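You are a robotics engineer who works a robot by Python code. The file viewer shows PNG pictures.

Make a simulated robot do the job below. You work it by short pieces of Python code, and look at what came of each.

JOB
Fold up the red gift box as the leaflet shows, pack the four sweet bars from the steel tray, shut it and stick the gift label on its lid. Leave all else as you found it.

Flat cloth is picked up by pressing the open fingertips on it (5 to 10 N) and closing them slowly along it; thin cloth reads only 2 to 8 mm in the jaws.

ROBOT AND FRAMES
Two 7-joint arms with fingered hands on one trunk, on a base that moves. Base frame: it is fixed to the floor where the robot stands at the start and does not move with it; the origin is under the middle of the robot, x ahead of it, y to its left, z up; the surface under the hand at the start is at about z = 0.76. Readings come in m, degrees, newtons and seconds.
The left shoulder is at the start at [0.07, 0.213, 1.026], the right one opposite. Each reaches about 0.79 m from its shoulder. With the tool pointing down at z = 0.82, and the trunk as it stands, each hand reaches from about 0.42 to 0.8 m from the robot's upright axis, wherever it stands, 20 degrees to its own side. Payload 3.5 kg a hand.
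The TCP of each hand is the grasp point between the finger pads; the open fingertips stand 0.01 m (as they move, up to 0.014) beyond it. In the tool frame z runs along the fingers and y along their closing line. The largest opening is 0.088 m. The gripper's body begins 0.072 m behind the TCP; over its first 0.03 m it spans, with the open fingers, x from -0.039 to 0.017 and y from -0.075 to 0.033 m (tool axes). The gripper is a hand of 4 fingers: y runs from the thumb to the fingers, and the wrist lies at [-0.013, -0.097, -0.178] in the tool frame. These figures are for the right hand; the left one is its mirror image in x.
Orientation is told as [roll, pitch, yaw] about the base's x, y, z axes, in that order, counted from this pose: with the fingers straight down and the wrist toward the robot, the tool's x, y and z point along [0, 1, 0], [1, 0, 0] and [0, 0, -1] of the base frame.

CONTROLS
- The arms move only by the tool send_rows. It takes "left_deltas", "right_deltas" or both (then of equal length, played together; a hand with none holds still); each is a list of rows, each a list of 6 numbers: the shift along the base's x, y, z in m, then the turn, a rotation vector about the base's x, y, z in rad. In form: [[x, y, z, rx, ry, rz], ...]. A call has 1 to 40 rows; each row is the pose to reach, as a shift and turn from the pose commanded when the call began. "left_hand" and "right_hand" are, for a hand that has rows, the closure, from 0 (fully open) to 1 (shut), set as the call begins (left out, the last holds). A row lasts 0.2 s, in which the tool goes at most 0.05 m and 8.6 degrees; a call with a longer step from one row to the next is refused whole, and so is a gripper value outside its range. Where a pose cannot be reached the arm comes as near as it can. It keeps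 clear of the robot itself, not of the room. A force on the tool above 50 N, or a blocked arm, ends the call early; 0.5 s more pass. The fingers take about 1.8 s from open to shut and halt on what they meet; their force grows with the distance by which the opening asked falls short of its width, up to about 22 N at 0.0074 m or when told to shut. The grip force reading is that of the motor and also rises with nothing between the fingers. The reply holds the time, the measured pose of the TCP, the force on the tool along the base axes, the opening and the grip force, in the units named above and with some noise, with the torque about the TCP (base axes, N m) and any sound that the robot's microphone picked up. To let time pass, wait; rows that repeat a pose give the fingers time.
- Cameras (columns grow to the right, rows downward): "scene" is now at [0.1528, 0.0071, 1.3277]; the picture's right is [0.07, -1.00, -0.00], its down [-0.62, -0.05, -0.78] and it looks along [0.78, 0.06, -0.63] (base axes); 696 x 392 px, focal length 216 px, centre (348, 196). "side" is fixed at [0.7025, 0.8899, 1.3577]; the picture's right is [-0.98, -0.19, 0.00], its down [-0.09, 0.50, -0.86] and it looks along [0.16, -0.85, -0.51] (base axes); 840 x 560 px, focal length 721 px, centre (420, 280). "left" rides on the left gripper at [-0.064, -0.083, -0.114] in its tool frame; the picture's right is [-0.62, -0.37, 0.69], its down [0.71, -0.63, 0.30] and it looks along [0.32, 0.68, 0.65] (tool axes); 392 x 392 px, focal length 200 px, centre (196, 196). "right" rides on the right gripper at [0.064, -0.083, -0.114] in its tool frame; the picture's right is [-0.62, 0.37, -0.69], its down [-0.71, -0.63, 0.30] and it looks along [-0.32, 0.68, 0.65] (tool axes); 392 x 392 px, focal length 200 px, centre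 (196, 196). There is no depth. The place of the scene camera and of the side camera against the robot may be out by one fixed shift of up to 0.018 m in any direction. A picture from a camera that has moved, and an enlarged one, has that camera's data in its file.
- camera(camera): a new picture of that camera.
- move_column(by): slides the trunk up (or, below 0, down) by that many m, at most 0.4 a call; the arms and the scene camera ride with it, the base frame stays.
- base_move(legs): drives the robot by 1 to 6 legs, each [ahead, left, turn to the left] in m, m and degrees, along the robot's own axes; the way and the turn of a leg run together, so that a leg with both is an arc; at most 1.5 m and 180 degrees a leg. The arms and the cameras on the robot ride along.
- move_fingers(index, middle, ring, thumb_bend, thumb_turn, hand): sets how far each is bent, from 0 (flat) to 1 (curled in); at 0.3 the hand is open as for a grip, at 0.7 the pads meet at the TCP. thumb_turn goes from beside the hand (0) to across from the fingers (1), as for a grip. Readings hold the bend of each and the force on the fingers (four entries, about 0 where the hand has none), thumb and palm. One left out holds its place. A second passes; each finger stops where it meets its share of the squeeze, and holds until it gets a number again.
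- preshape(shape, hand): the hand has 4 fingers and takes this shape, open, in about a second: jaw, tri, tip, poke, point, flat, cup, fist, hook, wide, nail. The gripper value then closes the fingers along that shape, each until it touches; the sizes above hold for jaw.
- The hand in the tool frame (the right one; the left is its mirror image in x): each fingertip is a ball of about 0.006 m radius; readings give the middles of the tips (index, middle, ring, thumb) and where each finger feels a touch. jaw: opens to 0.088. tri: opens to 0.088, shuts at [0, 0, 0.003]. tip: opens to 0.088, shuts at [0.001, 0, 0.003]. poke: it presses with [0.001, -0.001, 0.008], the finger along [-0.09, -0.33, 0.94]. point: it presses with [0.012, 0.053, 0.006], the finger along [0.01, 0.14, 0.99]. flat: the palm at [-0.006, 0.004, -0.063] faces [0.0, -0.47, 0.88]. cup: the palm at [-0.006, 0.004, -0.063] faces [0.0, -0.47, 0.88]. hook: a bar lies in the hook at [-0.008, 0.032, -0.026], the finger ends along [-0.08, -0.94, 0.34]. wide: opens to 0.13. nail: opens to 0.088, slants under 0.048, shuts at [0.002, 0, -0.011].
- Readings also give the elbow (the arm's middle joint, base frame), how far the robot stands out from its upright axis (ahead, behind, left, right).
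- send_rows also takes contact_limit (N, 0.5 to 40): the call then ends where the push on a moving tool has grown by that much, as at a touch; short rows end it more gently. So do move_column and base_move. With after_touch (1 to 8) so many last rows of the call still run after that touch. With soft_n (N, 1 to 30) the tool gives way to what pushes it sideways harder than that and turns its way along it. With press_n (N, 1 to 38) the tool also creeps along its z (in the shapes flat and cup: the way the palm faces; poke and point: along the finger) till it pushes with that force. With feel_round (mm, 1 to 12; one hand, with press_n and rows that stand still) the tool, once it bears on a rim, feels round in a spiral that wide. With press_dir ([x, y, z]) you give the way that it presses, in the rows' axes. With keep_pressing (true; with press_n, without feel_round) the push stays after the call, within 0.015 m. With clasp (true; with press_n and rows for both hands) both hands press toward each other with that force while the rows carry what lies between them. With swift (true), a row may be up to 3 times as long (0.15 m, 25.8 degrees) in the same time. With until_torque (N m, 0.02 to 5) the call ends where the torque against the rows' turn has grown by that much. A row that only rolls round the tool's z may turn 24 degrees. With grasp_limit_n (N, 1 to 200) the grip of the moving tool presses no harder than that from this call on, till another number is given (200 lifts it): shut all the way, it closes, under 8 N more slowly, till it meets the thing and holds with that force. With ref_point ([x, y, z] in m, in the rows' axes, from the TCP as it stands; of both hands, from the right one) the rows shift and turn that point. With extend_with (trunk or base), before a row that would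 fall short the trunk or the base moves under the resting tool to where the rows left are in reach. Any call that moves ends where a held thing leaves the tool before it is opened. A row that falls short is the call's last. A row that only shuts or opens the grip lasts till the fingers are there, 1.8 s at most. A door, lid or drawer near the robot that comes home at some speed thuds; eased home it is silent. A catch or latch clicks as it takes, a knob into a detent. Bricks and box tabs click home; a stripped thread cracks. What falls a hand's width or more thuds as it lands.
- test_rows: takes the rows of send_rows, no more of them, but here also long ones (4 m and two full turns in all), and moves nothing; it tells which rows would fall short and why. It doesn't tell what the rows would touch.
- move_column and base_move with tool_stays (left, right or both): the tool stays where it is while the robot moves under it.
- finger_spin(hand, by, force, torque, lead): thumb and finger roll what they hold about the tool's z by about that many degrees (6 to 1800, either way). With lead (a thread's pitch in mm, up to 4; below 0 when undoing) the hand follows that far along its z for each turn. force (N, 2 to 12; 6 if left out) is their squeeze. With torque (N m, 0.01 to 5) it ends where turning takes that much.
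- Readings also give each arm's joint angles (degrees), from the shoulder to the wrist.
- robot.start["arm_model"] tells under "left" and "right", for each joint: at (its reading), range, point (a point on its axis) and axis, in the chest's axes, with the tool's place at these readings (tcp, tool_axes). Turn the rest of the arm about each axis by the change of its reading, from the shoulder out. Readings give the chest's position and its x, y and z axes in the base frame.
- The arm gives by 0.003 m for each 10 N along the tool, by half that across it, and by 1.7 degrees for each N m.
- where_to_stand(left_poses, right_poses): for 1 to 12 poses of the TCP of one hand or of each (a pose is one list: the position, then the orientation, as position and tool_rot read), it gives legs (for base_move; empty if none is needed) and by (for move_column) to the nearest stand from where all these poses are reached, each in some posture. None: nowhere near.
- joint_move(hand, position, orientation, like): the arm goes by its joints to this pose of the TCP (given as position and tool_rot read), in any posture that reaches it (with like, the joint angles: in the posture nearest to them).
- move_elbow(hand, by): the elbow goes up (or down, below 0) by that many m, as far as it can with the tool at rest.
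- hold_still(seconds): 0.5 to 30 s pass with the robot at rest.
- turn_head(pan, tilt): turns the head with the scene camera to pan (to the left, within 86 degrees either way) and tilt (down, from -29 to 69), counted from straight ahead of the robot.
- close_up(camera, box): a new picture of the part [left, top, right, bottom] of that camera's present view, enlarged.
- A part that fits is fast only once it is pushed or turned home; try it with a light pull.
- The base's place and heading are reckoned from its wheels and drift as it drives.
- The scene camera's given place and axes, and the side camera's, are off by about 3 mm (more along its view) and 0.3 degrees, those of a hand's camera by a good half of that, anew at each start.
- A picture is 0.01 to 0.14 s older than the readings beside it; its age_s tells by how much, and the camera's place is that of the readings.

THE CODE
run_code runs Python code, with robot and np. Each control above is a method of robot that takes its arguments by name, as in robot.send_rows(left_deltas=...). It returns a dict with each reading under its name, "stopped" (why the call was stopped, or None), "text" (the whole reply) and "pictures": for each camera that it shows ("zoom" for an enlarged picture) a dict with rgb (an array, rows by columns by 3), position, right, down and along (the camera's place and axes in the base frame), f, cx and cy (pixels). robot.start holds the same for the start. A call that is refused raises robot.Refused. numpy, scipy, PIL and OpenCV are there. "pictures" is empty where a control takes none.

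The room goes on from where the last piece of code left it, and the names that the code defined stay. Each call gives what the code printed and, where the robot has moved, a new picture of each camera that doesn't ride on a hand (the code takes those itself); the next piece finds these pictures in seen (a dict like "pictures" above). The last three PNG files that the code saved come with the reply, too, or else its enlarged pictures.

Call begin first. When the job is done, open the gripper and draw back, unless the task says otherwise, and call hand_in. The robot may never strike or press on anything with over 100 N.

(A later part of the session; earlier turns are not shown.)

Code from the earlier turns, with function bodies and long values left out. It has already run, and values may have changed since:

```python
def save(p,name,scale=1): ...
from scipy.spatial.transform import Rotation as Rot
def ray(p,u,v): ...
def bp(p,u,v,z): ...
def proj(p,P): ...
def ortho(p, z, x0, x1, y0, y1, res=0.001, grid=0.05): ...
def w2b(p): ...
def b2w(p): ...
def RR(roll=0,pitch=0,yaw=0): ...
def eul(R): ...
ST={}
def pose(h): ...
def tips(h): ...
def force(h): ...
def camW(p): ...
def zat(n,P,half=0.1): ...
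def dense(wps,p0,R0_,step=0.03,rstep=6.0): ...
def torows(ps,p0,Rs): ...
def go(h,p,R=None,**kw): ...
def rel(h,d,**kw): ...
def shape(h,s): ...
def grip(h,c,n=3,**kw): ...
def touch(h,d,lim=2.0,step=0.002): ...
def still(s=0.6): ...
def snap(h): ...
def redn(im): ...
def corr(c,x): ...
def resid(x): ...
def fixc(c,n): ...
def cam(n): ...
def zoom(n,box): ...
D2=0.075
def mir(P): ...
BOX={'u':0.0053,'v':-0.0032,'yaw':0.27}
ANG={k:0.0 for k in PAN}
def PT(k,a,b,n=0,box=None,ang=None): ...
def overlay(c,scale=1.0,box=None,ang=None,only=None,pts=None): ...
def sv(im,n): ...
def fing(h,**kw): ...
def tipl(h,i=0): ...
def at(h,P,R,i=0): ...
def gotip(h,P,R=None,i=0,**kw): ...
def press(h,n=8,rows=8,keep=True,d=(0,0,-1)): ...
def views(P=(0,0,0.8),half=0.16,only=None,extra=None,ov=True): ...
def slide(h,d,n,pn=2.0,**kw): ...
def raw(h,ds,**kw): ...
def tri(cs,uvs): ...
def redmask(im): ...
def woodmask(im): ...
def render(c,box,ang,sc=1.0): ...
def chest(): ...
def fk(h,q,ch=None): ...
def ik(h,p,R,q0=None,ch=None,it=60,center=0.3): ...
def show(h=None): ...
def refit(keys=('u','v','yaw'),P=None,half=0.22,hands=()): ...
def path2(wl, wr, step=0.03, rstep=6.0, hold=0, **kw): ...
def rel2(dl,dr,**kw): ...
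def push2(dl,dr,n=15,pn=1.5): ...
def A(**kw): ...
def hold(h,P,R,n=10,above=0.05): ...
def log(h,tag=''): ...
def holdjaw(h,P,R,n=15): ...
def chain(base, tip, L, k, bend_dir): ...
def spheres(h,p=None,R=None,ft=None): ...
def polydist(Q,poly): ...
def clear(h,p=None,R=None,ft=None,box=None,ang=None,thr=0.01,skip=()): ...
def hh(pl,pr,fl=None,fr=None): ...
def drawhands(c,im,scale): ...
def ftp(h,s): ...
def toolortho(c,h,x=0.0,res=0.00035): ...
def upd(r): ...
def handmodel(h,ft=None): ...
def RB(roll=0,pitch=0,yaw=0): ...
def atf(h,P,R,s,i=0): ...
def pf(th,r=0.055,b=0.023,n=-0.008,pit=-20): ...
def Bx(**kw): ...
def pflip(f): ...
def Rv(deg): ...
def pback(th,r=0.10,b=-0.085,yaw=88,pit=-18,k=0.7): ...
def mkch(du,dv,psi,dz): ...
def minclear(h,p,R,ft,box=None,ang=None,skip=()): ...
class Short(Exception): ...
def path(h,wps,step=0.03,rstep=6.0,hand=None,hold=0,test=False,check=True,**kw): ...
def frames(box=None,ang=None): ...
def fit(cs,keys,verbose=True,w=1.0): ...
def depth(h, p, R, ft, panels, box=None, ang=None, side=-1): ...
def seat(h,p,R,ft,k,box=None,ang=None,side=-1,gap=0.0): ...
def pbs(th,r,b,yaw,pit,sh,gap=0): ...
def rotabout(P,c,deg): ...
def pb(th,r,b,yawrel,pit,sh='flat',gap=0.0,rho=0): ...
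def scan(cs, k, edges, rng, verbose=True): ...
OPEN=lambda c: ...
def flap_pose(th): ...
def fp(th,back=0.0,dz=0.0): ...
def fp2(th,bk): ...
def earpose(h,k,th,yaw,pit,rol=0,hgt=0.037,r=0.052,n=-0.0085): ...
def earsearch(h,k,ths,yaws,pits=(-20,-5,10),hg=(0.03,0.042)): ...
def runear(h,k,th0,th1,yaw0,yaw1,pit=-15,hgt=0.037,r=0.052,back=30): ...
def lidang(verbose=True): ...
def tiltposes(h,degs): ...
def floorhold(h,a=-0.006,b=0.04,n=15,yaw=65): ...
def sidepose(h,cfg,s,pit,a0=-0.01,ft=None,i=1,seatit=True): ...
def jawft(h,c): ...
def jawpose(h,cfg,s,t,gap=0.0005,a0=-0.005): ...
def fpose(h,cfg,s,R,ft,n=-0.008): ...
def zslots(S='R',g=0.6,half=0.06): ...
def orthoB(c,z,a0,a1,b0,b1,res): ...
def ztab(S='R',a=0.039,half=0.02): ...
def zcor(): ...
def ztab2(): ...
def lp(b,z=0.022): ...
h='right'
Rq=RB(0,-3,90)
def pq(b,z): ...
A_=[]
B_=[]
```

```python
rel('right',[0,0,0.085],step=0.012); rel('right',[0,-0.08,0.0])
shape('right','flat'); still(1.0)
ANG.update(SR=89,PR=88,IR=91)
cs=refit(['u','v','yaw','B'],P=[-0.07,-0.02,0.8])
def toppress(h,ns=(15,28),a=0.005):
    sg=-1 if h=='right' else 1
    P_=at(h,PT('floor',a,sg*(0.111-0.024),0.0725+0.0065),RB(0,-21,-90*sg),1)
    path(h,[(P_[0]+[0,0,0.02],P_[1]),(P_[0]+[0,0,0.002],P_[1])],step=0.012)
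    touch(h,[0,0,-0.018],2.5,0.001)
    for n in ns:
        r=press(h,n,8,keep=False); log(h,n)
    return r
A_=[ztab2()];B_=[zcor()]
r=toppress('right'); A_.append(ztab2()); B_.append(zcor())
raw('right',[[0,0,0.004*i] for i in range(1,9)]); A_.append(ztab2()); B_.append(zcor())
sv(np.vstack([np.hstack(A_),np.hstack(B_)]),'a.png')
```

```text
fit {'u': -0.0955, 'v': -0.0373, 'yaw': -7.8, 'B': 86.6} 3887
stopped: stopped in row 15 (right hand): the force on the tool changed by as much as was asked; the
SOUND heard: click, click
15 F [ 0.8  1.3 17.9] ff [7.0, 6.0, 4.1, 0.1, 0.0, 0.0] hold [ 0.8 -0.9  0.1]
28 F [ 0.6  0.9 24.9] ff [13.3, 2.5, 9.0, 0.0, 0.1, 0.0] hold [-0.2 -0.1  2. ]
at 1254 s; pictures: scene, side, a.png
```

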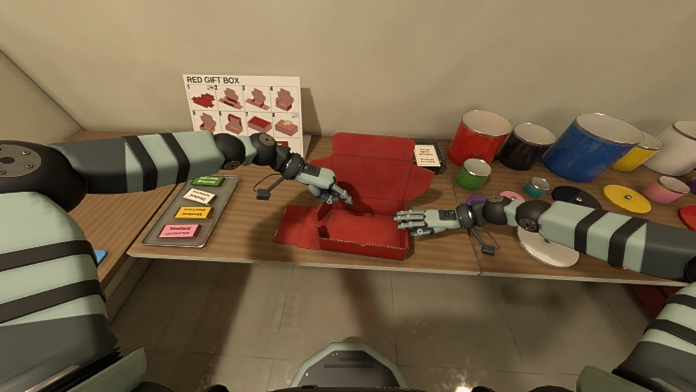

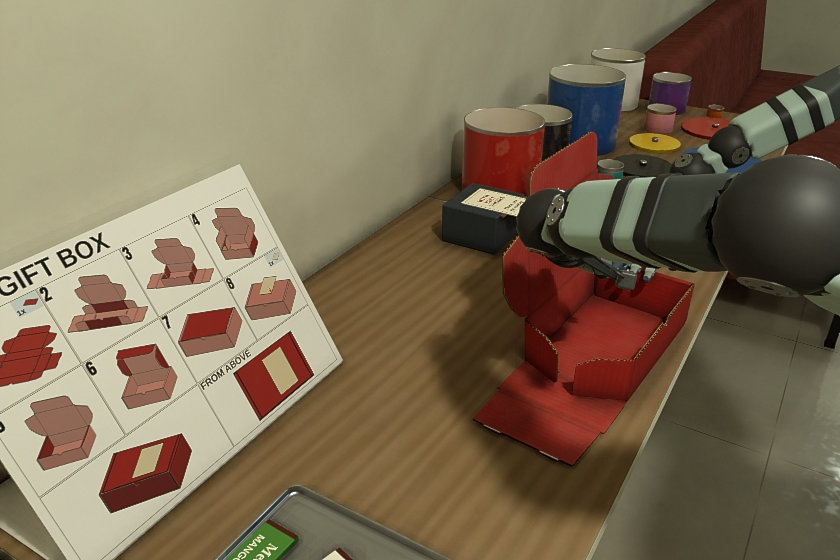

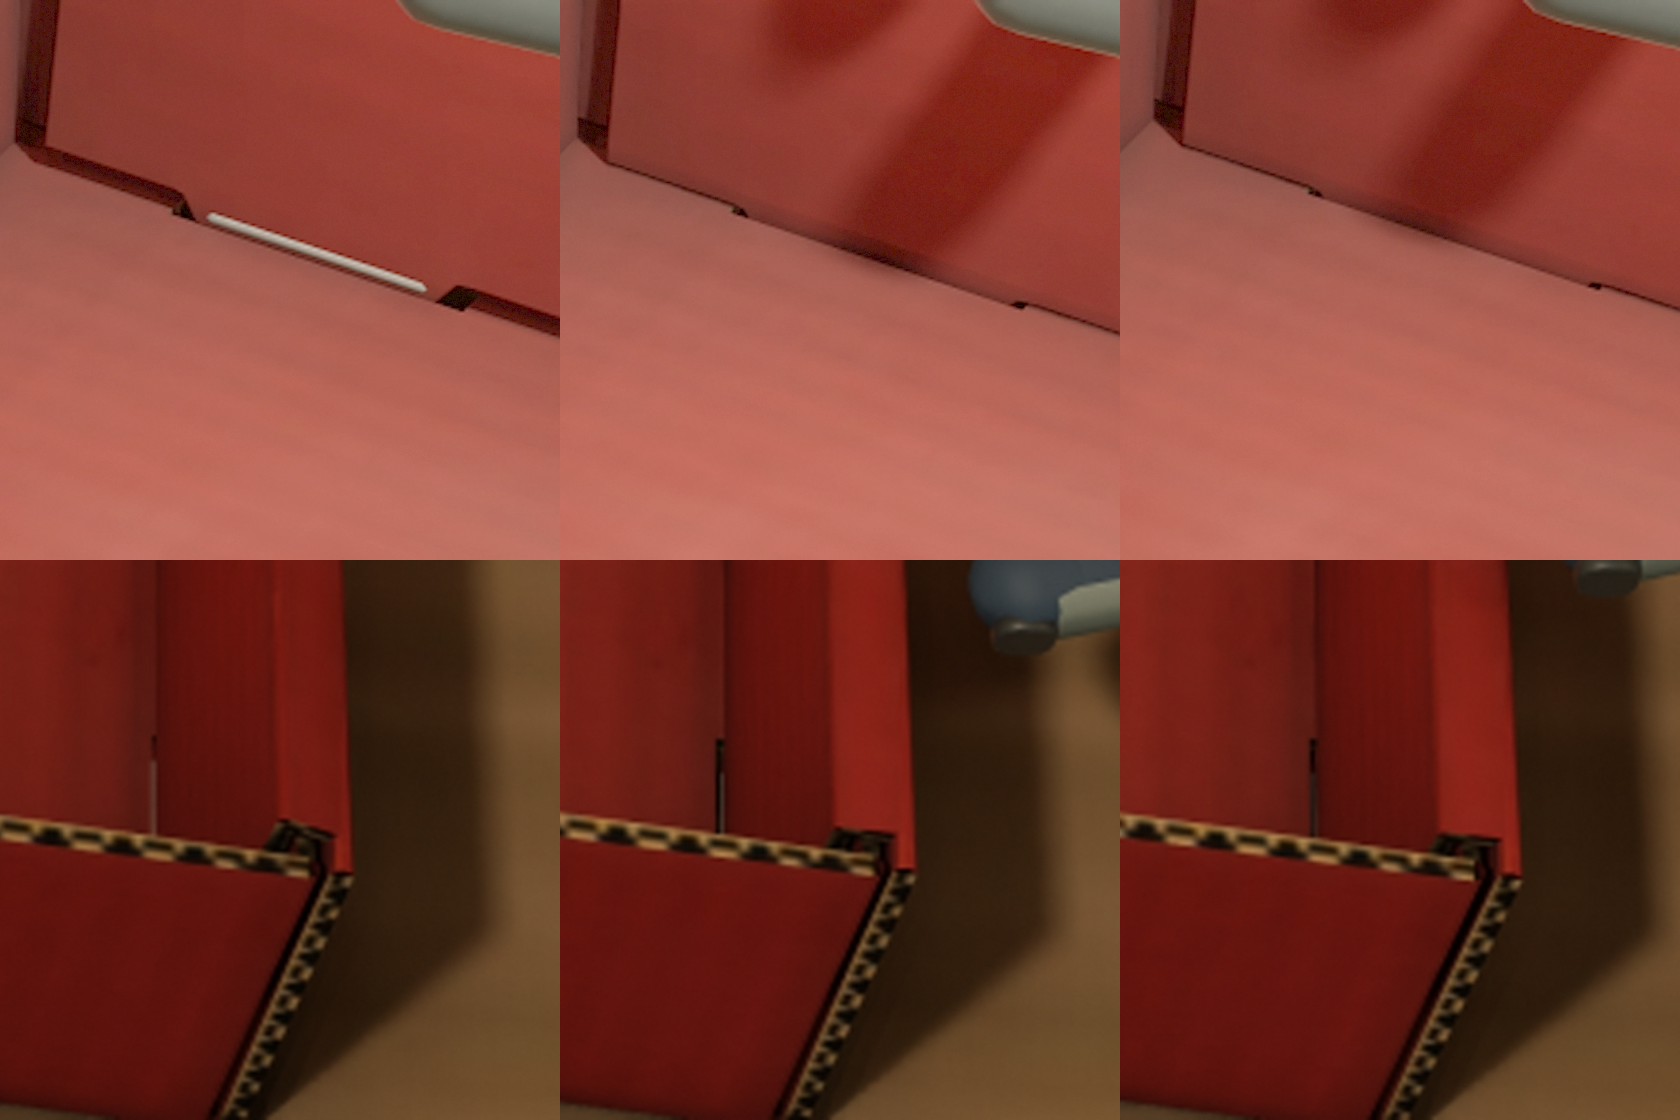

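```python
ANG.update(SR=90,PR=90,IR=90,F=90)
go('left',[-0.085,0.20,0.89],RB(0,-16,-85))
rel('right',[0,0,0.07]); shape('right','jaw'); grip('right',0.0); still(0.8)
cs=refit(['u','v','yaw','B'],P=[-0.07,-0.02,0.8])
floorhold('right',a=-0.008,b=0.025)
cs=refit(['u','v','yaw'],P=[-0.07,-0.02,0.8])
h='left'
for k,y0,y1 in(('eBL',-85,-68),('eFL',-72,-80)):
    for th in (55,90,128):
        f=(th-55)/73; pl,a=earpose(h,k,th,y0+(y1-y0)*f,-17,hgt=0.038); print(k,th,np.round(ik(h,*pl)[1:],3),minclear(h,*pl,None,None,a,skip=('i3','i2')),hh(pl,pose('right')))
views(np.array([-0.09,0.02,0.80]),0.17)
```

```text
fit {'u': -0.0966, 'v': -0.0427, 'yaw': -7.7, 'B': 87.4} 5345
{'floor': ('t3', 0), 'IR': ('t3', 30), 'table': ('t3', 3)}
stopped: stopped in row 15 (right hand): the force on the tool changed by as much as was asked; the
right p [-0.1089 -0.0639  0.7698] rpy [-2.2 -2.  57.2] F [-3.  -2.6 15.5] ff [0.1, 11.1, 0.0, 0.0, 4.5, 0.0] w 0.0876 jaw
   right_touch: [-, [-0.0055, 0.0518, 0.0089], -, [0.0, -0.051, 0.0065]]
   q [129.3, 46.2, 28.3, 89.9, -2.0, -59.8, -101.2] [115.1, 33.3, 44.4, 115.4, 17.3, 8.1, -72.7]
fit {'u': -0.0965, 'v': -0.0424, 'yaw': -7.6} 5639
eBL 55 [ 0.     0.    53.864] (16, ('eBL', 'i1')) ('i3', 'm2', 114)
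eBL 90 [ 0.     0.    57.788] (18, ('eBL', 'i1')) ('i3', 'm2', 85)
eBL 128 [ 0.     0.    49.964] (14, ('eFL', 't2')) ('i3', 'm2', 52)
eFL 55 [ 0.     0.    40.861] (18, ('eFL', 'i1')) ('i3', 'i2', 121)
eFL 90 [ 0.     0.    45.517] (17, ('eFL', 'i1')) ('i3', 'i2', 90)
eFL 128 [ 0.     0.    45.561] (12, ('eBL', 'r1')) ('i3', 'i2', 61)
at 1268 s; pictures: scene, side, a.png, b.png
```

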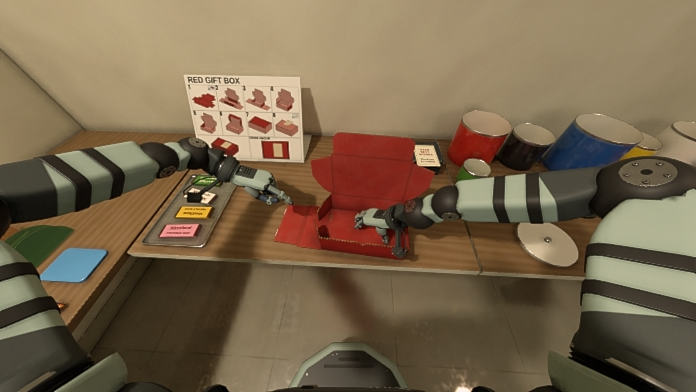

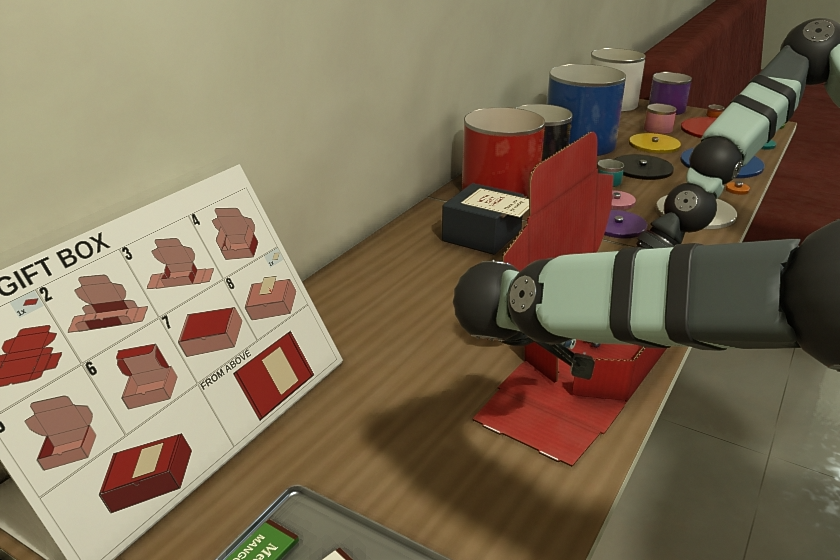

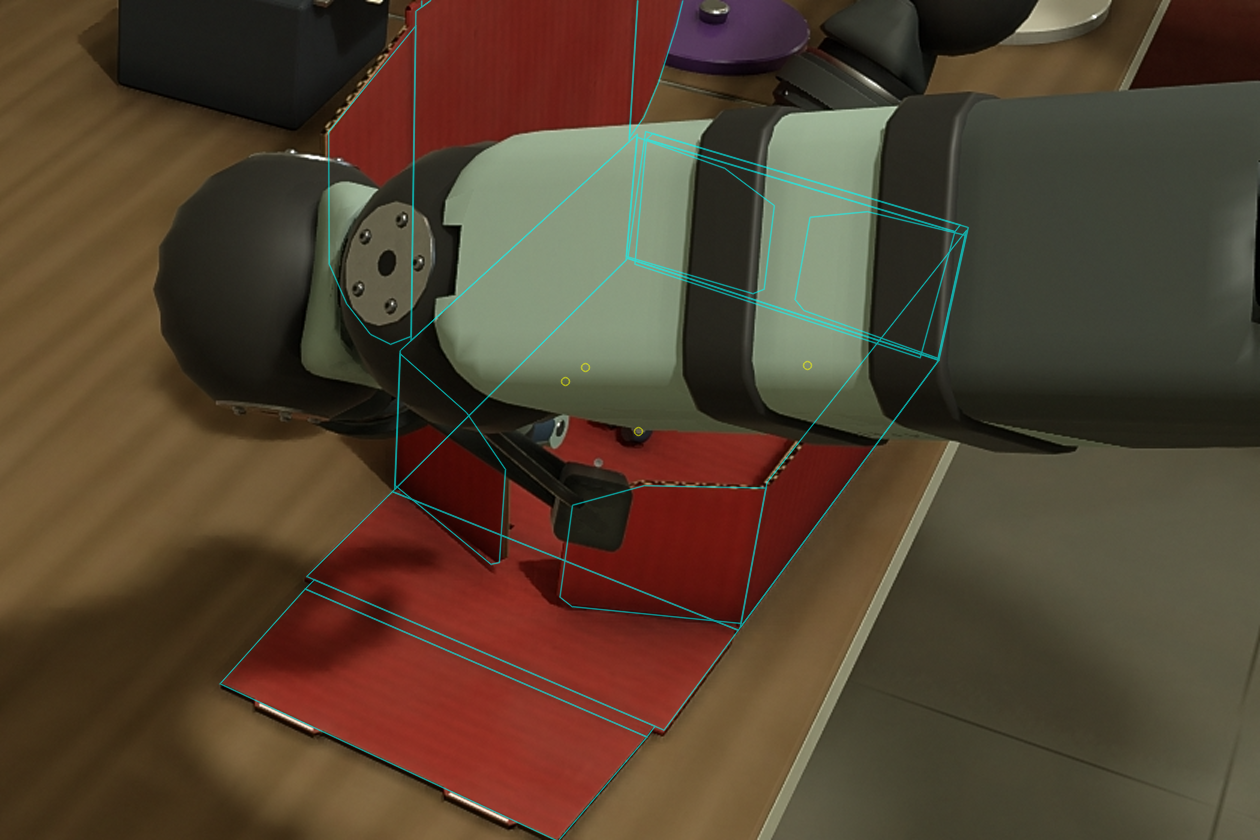

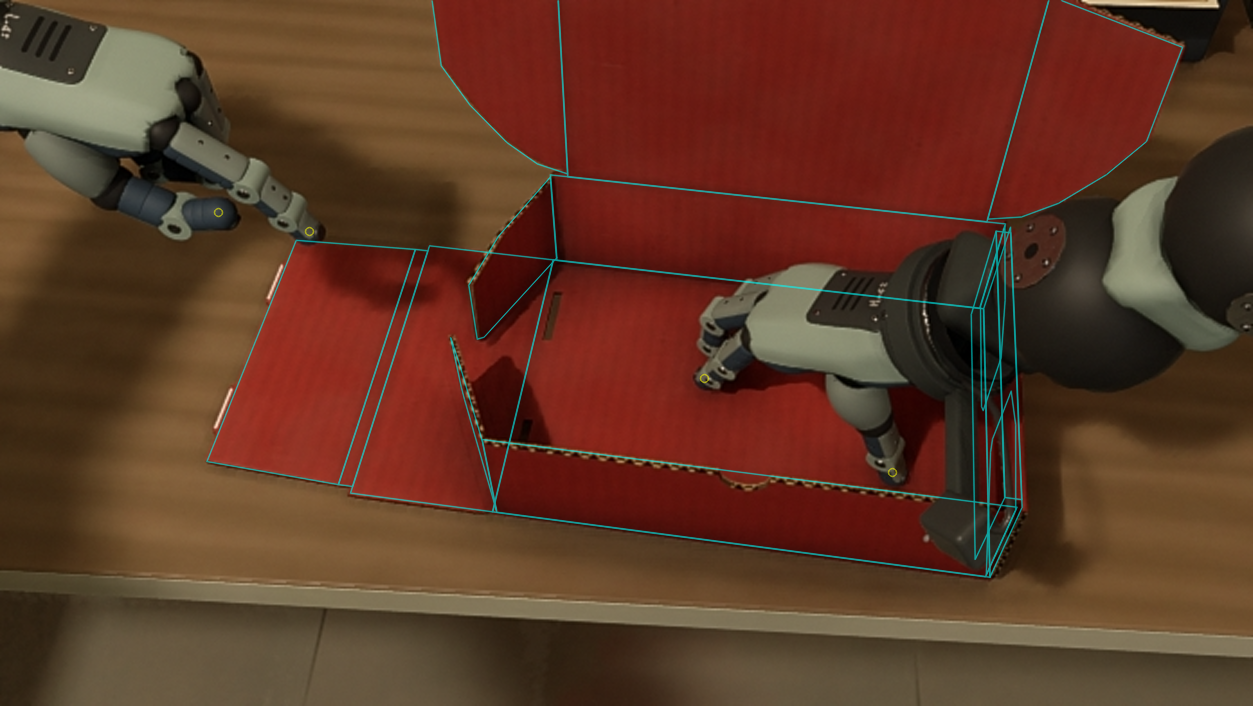

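```python
runear('left','eBL',58,115,-85,-70,pit=-17,hgt=0.038,back=36); ANG['eBL']=85
runear('left','eFL',56,115,-72,-80,pit=-15,hgt=0.038,back=36); ANG['eFL']=85
rel('left',[0,0.07,0.02])
cs=[zat('scene',PT('floor',0,0.115,0.04),0.09)]
scan(cs,'eBL',[('eBL',3,4),('eBL',4,5)],np.arange(60,110,1.0)); scan(cs,'eFL',[('eFL',3,4),('eFL',4,5)],np.arange(60,110,1.0))
sv(overlay(cs[0],1.6),'a.png')
```

```text
58 (17, ('eBL', 'i1'));   72 (17, ('eBL', 'i1'));   86 (18, ('eBL', 'i1'));   101 (17, ('eFL', 't3'));   115 (13, ('eFL', 't2'));
115 F [-0.5  0.3 -0.7] ff [0.6, 0.0, 0.1, 0.0, 0.0, 0.0] hold [-2.2 -2.1 14.2]
back F [-0.5  0.8 -0.8] ff [0.1, 0.0, 0.0, 0.0, 0.0, 0.1] hold [-2.  -1.6 16.2]
   56 (17, ('eFL', 'i1'));   71 (17, ('eFL', 'i1'));   86 (16, ('eFL', 'i1'));   100 (15, ('eFL', 'i1'));   115 (14, ('eFL', 'i1'));
115 F [-0.1  0.4  0.1] ff [0.7, 0.0, 0.0, 0.0, 0.1, 0.1] hold [-0.6 -1.8 13.1]
back F [-0.9  0.3 -0.2] ff [0.1, 0.0, 0.1, 0.1, 0.0, 0.0] hold [-0.3 -0.2 15.5]
scan eBL 81.0 17.6
scan eFL 79.0 18.4
at 1293 s; pictures: scene, side, a.png
```

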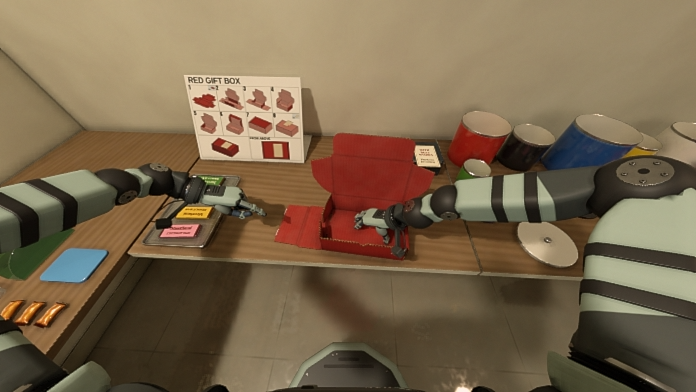

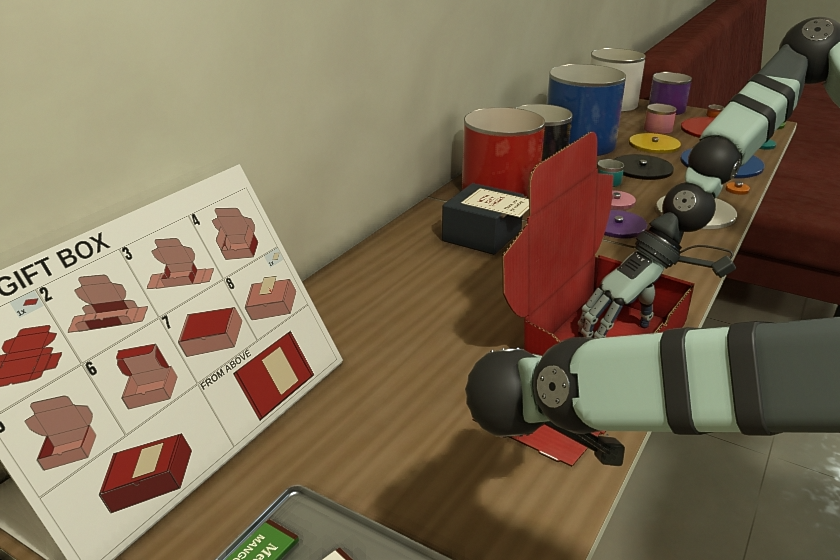

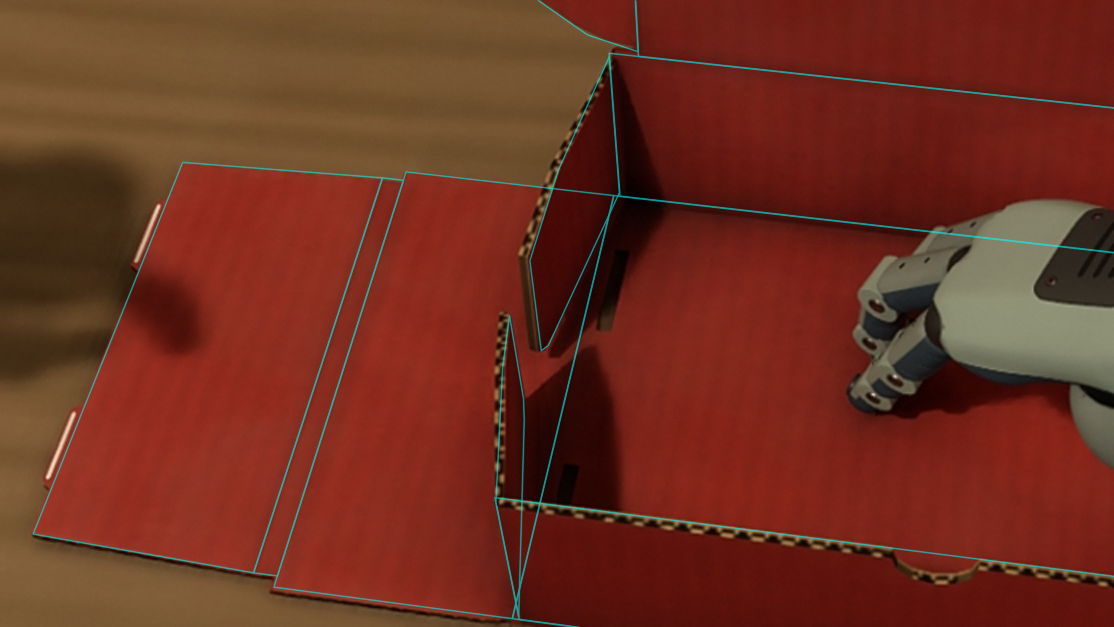

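```python
runear('left','eBL',76,126,-85,-72,pit=-17,hgt=0.038,back=34); ANG['eBL']=89
runear('left','eFL',74,127,-74,-80,pit=-15,hgt=0.038,back=34); ANG['eFL']=89
rel('left',[0,0.07,0.02])
cs=[zat('scene',PT('floor',0,0.115,0.04),0.09)]
scan(cs,'eBL',[('eBL',3,4),('eBL',4,5)],np.arange(60,110,1.0)); scan(cs,'eFL',[('eFL',3,4),('eFL',4,5)],np.arange(60,110,1.0))
sv(overlay(cs[0],1.6),'a.png')
# plan the tilt
Pp=PT('F',-(D2+0.047),-0.022,-0.001)
print([np.round(ik('right',Pp+[0,0,dz],RB(0,p,0))[1:],3) for dz,p in ((0,0),(0.06,0),(0.03,13))])
pl=atf('left',PT('floor',-0.03,0.278,0.0055),RB(0,-9,-90),'flat',1); print(pl[0],ik('left',*pl)[1:])
C,r,t=spheres('left',*pl,ftp('left','flat')); print([(tt,c.round(3),rr) for c,rr,tt in zip(C,r,t) if c[1]>0.33])
```

```text
76 (18, ('eBL', 'i1'));   88 (18, ('eBL', 'i1'));   101 (18, ('eBL', 'i1'));   114 (15, ('eFL', 't3'));   126 (14, ('eFL', 't3'));
126 F [-0.2  1.1 -0.9] ff [0.8, 0.1, 0.1, 0.0, 0.0, 0.0] hold [ 0.6 -0.8 15.2]
back F [ 0.2 -0.  -0.5] ff [0.0, 0.0, 0.0, 0.1, 0.1, 0.1] hold [-1.1 -1.  13.5]
   74 (17, ('eFL', 'i1'));   87 (16, ('eFL', 'i1'));   100 (15, ('eFL', 'i1'));   114 (14, ('eFL', 'i1'));   127 (12, ('eFL', 'i1'));
127 F [ 0.8  0.5 -0.2] ff [0.7, 0.0, 0.0, 0.0, 0.0, 0.0] hold [ 0.8  0.2 14.6]
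back F [-0.   0.1 -0.1] ff [0.0, 0.0, 0.0, 0.0, 0.1, 0.0] hold [-0.2 -1.1 15. ]
scan eBL 89.0 18.9
scan eFL 90.0 18.4
[array([ 0.   ,  0.   , 12.109]), array([ 0.  ,  0.  , 11.05]), array([ 0.   ,  0.   , 19.028])]
[-0.0869  0.3229  0.7393] (np.float64(4.308824046522781e-16), np.float64(1.0567654826079671e-14), np.float64(44.25947560647777))
[('t1', array([-0.085,  0.357,  0.81 ]), np.float64(0.014)), ('t1', array([-0.091,  0.347,  0.807]), np.float64(0.013000000000000001)), ('t1', array([-0.096,  0.337,  0.803]), np.float64(0.012)), ('palm', array([-0.088,  0.338,  0.82 ]), np.float64(0.014199999999999999)), ('palm', array([-0.085,  0.35 ,  0.823]), np.float64(0.0158)), ('palm', array([-0.083,  0.362,  0.826]), np.float64(0.0174)), ('palm', array([-0.08 ,  0.373,  0.828]), np.float64(0.019)), ('palm', array([-0.075,  0.337,  0.82 ]), np.float64(0.014199999999999999)), ('palm', array([-0.073,  0.348,  0.823]), np.float64(0.0158)), ('palm', array([-0.072,  0.36 ,  0.826]), np.float64(0.0174)), ('palm', array([-0.07 ,  0.372,  0.828]), np.float64(0.019)), ('palm', array([-0.06 ,  0.335,  0.82 ]), np.float64(0.014199999999999999)), ('palm', array([-0.06 ,  0.347,  0.823]), np.float64(0.0158)), ('palm', array([-0.06 ,  0.358,  0.826]), np.float64(0.0174)), ('palm', array([-0.06 ,  0.37 ,  0.828]), np.float64(0.019)), ('wrist', array([-0.065,  0.4  ,  0.855]), np.float64(0.037)), ('wrist', array([-0.062,  0.414,  0.87 ]), np.float64(0.038)), ('wrist', array([-0.06 ,  0.429,  0.885]), np.float64(0.039)), ('wrist', array([-0.058,  0.444,  0.9  ]), np.float64(0.04)), ('cam', array([-0.095,  0.413,  0.852]), np.float64(0.008)), ('cam', array([-0.109,  0.421,  0.85 ]), np.float64(0.008)), ('cam', array([-0.124,  0.429,  0.848]), np.float64(0.008)), ('cam', array([-0.138,  0.437,  0.846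]), np.float64(0.008)), ('cam', array([-0.14 ,  0.439,  0.844]), np.float64(0.017))]
at 1320 s; pictures: scene, side, a.png
```

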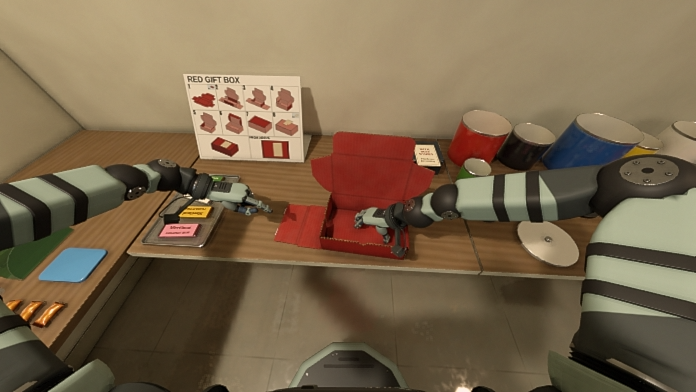

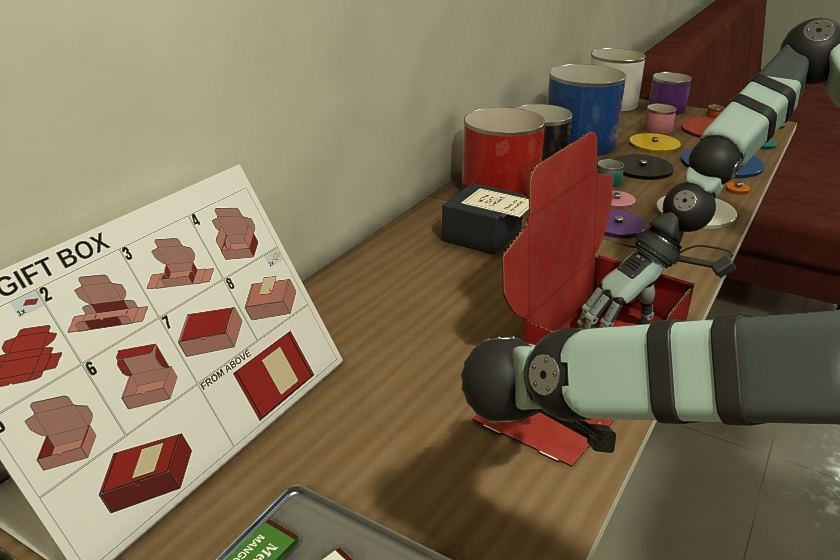

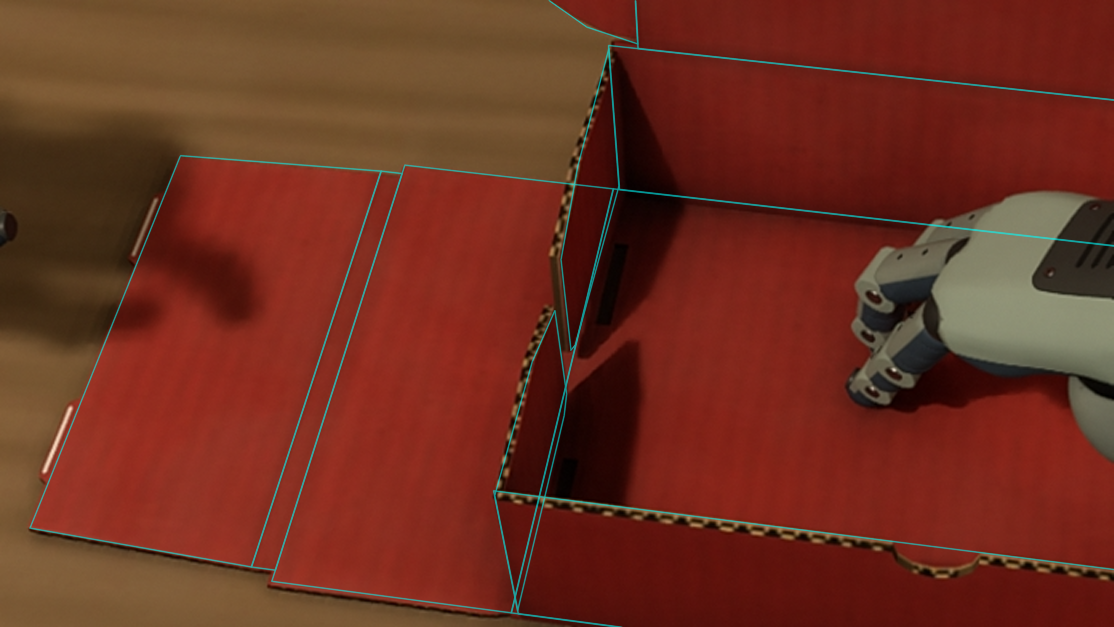

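```python
go('left',[-0.11,0.34,0.85],RR(0,-9,-90)); shape('left','flat')
raw('right',[[0,0,0.005*i] for i in range(1,5)]); rel('right',[0,0,0.085])
Rp=RB(0,0,0)
go('right',Pp+[0,0,0.06],Rp,hand=0.45)
go('right',Pp,Rp,step=0.012,contact_limit=4)
grip('right',1.0,6,grasp_limit_n=12); still(0.6); show('right')
cs=refit(['u','v','yaw'],P=[-0.07,0.0,0.8])
# square the box: turn about the floor centre
p,R=pose('right'); c=PT('floor',0,0); Q=Rot.from_euler('z',-BOX['yaw']-1.0,degrees=True).as_matrix()
path('right',[(c+Q@(p-c)+[-0.004,0,0.001],Q@R)],step=0.004,rstep=1.5,hold=2); BOX['yaw']=-1.0; BOX['u']-=0.004
cs=refit(['u','v','yaw'],P=[-0.07,0.0,0.8])
PL0=pose('right'); BOX0=dict(BOX)
TP=tiltposes('right',np.linspace(2,14,6))
path('right',TP,step=0.006,rstep=2.5,hold=2); show('right')
BOX['pitch']=13; BOX['dz']=0.075*np.sin(np.radians(13)); BOX['u']+=0.0016
cs=refit(['u','v','yaw','pitch','dz','roll'],P=[-0.07,0.0,0.8])
print([PT('IL',a,0.258,-0.002).round(3) for a in(-0.06,-0.03,0)])
views(np.array([-0.10,0.08,0.79]),0.2)
```

```text
right p [-0.1742 -0.052   0.8091] rpy [ 0.1  0.3 -7.4] F [ 0.  -0.1  0.6] ff [6.8, 1.8, 1.9, 0.0, 10.5, 0.0] w 0.0001 jaw
   right_touch: [[0.003, -0.0007, 0.0033], [-0.0094, -0.0018, 0.003], [-0.0234, -0.0017, 0.0012], [-0.0007, -0.0048, 0.0014]]
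   q [136.7, 50.9, 8.9, 83.9, 2.7, -67.1, -116.9] [133.0, -2.8, 52.2, 132.4, 59.7, 16.7, 44.2]
fit {'u': -0.0994, 'v': -0.0419, 'yaw': -8.1} 4021
fit {'u': -0.1004, 'v': -0.0506, 'yaw': -6.7} 4805
right p [-0.1599 -0.0652  0.8444] rpy [ 1.7 14.2 -0.5] F [ 0.1 -0.4  0. ] ff [8.6, 0.8, 2.1, 0.0, 11.2, 0.0] w 0.0001 jaw
   right_touch: [[0.0044, -0.0004, 0.0024], [-0.0089, -0.0037, 0.003], [-0.0233, -0.0035, 0.0015], [-0.0014, -0.0046, 0.0014]]
   q [136.6, 50.9, 8.9, 83.9, 2.6, -67.1, -117.0] [135.3, 14.3, 52.2, 124.4, 50.9, -1.1, 14.8]
fit {'u': -0.0995, 'v': -0.0497, 'yaw': -5.3, 'pitch': 15.0, 'dz': 0.0186, 'roll': 0.6} 6665
[array([-0.133,  0.213,  0.798]), array([-0.104,  0.21 ,  0.79 ]), array([-0.075,  0.207,  0.782])]
at 1341 s; pictures: scene, side, a.png, b.png
```

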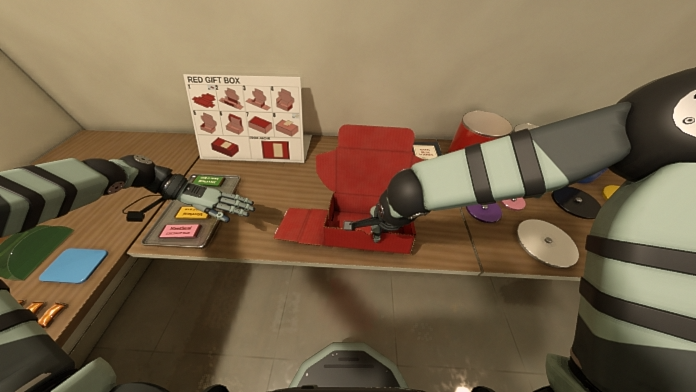

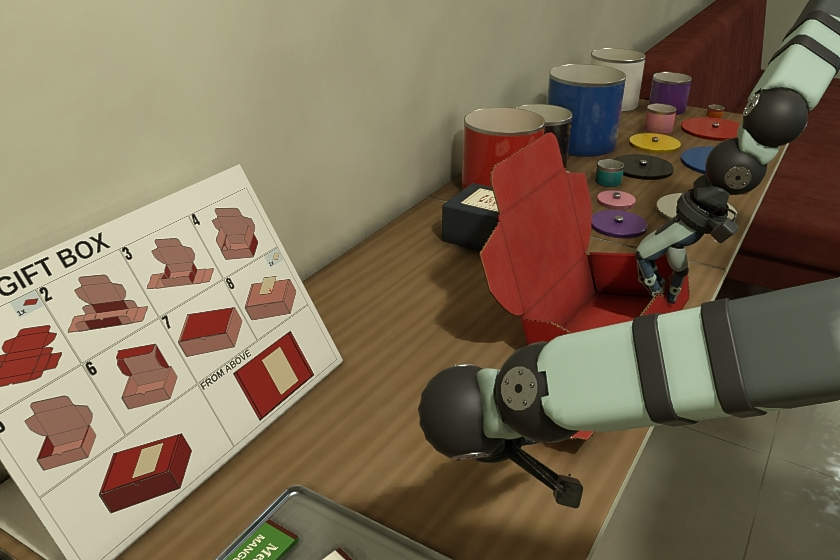

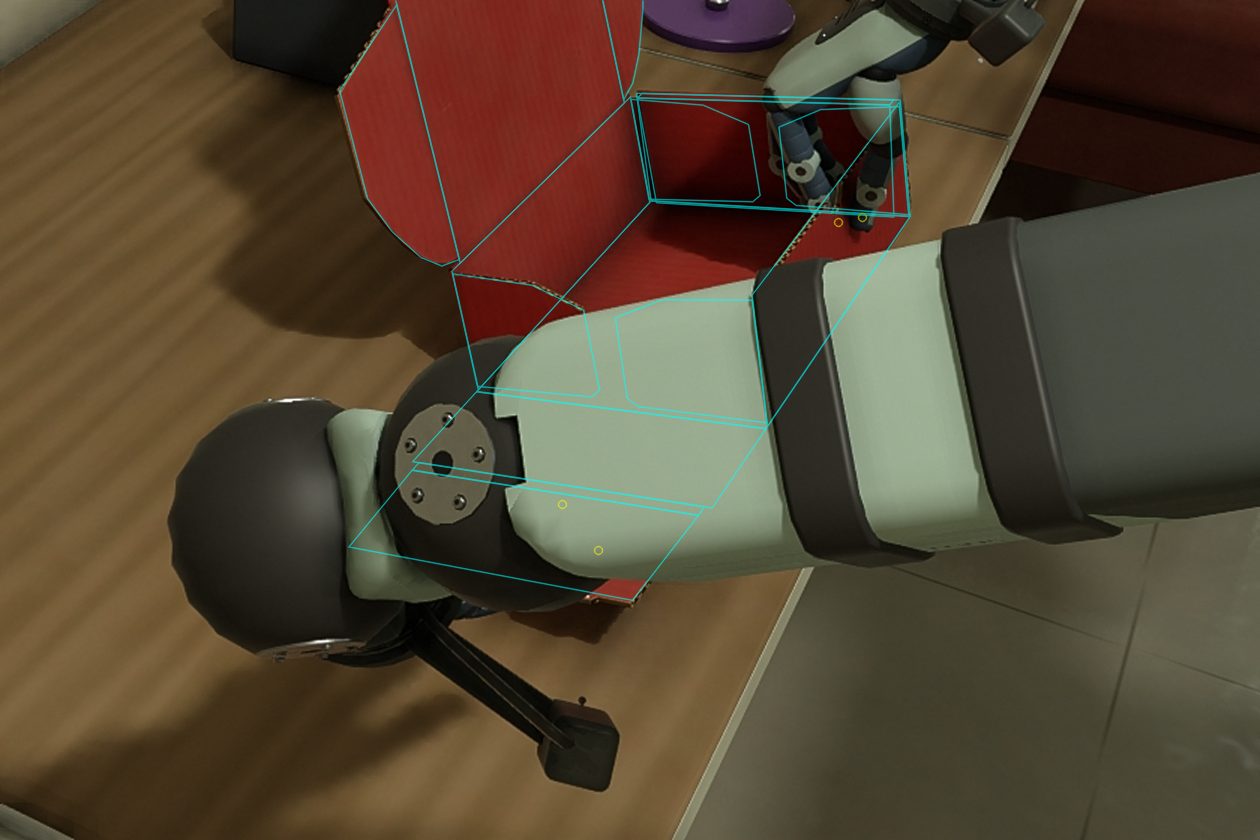

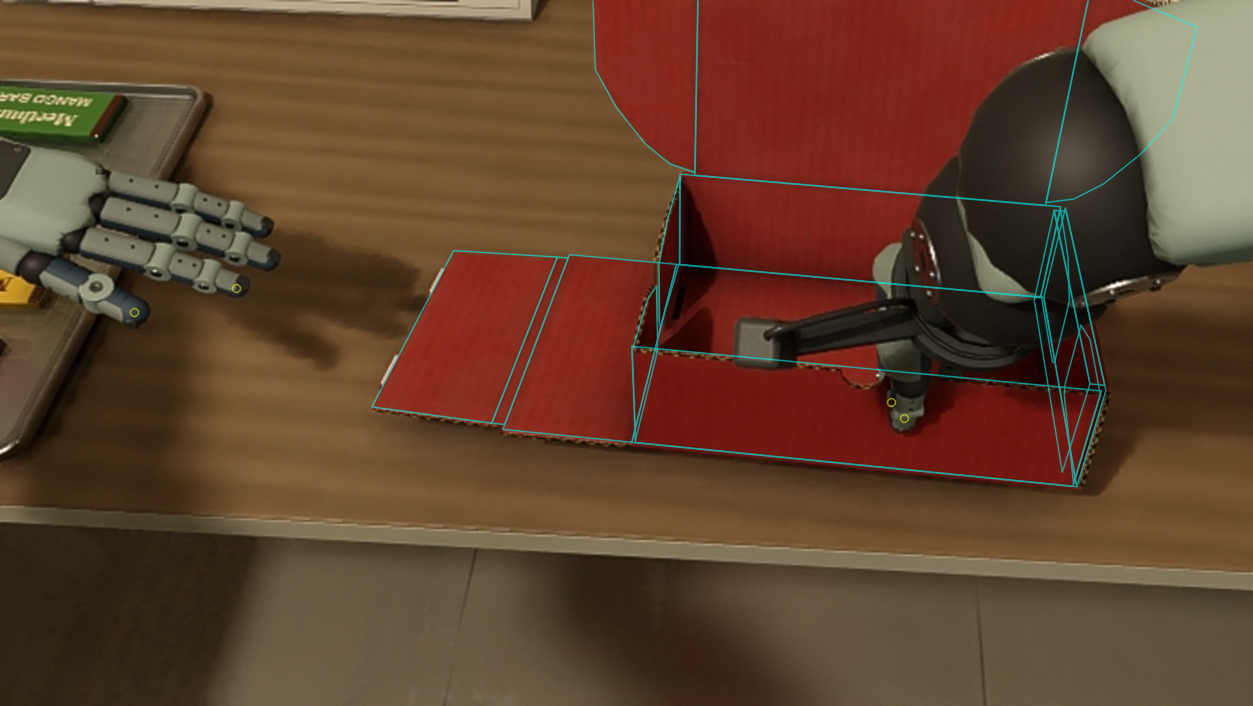

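```python
Rr=RR(0,-9,-95)
go('left',*at('left',[-0.099,0.232,0.785],Rr,1),step=0.02)
go('left',*at('left',[-0.099,0.228,0.7690],Rr,1),step=0.004,hold=1); print(tips('left').round(3))
go('left',*at('left',[-0.103,0.183,0.7690],Rr,1),step=0.004,contact_limit=3); print(tips('left').round(3)); log('left')
path('right',TP[::-1][1:]+[(PL0[0]+[0,0,-0.001],PL0[1])],step=0.005,rstep=2.0,hold=2); log('left'); log('right')
grip('right',0.45,5)
BOX.update(BOX0); BOX['yaw']=-5
rel('right',[0,0,0.06],step=0.015)
ANG.update(SL=5,PL=2,IL=2)
cs=refit(['u','v','yaw','roll','dz','SL'],P=[-0.07,0.0,0.8])
floorhold('right',a=-0.008,b=0.03)
BOX.update(roll=0,dz=0,pitch=0)
cs=refit(['u','v','yaw','SL'],P=[-0.07,0.0,0.8])
print(tips('left').round(3), PT('IL',-0.03,0.258,-0.002))
views(np.array([-0.10,0.06,0.79]),0.2)
```

```text
[[-0.119  0.24   0.772]
 [-0.1    0.229  0.769]
 [-0.081  0.235  0.772]
 [-0.14   0.277  0.786]]
[[-0.124  0.197  0.772]
 [-0.105  0.185  0.769]
 [-0.086  0.191  0.772]
 [-0.145  0.235  0.786]]
 F [ 0.3 -0.2 -0.3] ff [0.0, 0.2, 0.2, 0.0, 0.1, 0.0] hold [-0.5 -0.6  0.6]
 F [-0.4  0.6 -0.3] ff [0.0, 0.6, 0.0, 0.0, 0.0, 0.0] hold [ 1.4 -0.1  5.6]
 F [ 1.4 -0.1  5.6] ff [10.1, 1.6, 1.7, 0.1, 11.3, 0.0] hold [-0.4  0.6 -0.3]
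fit {'u': -0.1032, 'v': -0.0553, 'yaw': -6.0, 'roll': 1.4, 'dz': 0.0024, 'SL': 7.1} 5512
{'floor': ('m3', -1), 'IR': ('t3', 25), 'table': ('t3', 5)}
stopped: stopped in row 17 (right hand): the force on the tool changed by as much as was asked; the
right p [-0.1136 -0.0809  0.7705] rpy [-2.4 -1.9 58.7] F [-1.5 -3.7 17.2] ff [0.1, 10.3, 0.0, 0.0, 5.8, 0.0] w 0.0804 jaw
   left_touch: [-, [0.0094, 0.0778, -0.0387], -, -]
   right_touch: [-, [-0.0051, 0.0517, 0.0088], -, [0.0013, -0.0541, 0.0053]]
   q [113.3, 46.2, 21.3, 83.2, -1.4, -55.4, -121.2] [116.5, 36.1, 42.1, 116.8, 16.0, 6.6, -76.2]
fit {'u': -0.1035, 'v': -0.0601, 'yaw': -6.1, 'SL': 10.0} 6352
[[-0.125  0.196  0.773]
 [-0.107  0.185  0.771]
 [-0.086  0.19   0.773]
 [-0.145  0.234  0.787]] [-0.1064  0.197   0.7906]
at 1371 s; pictures: scene, side, a.png, b.png
```

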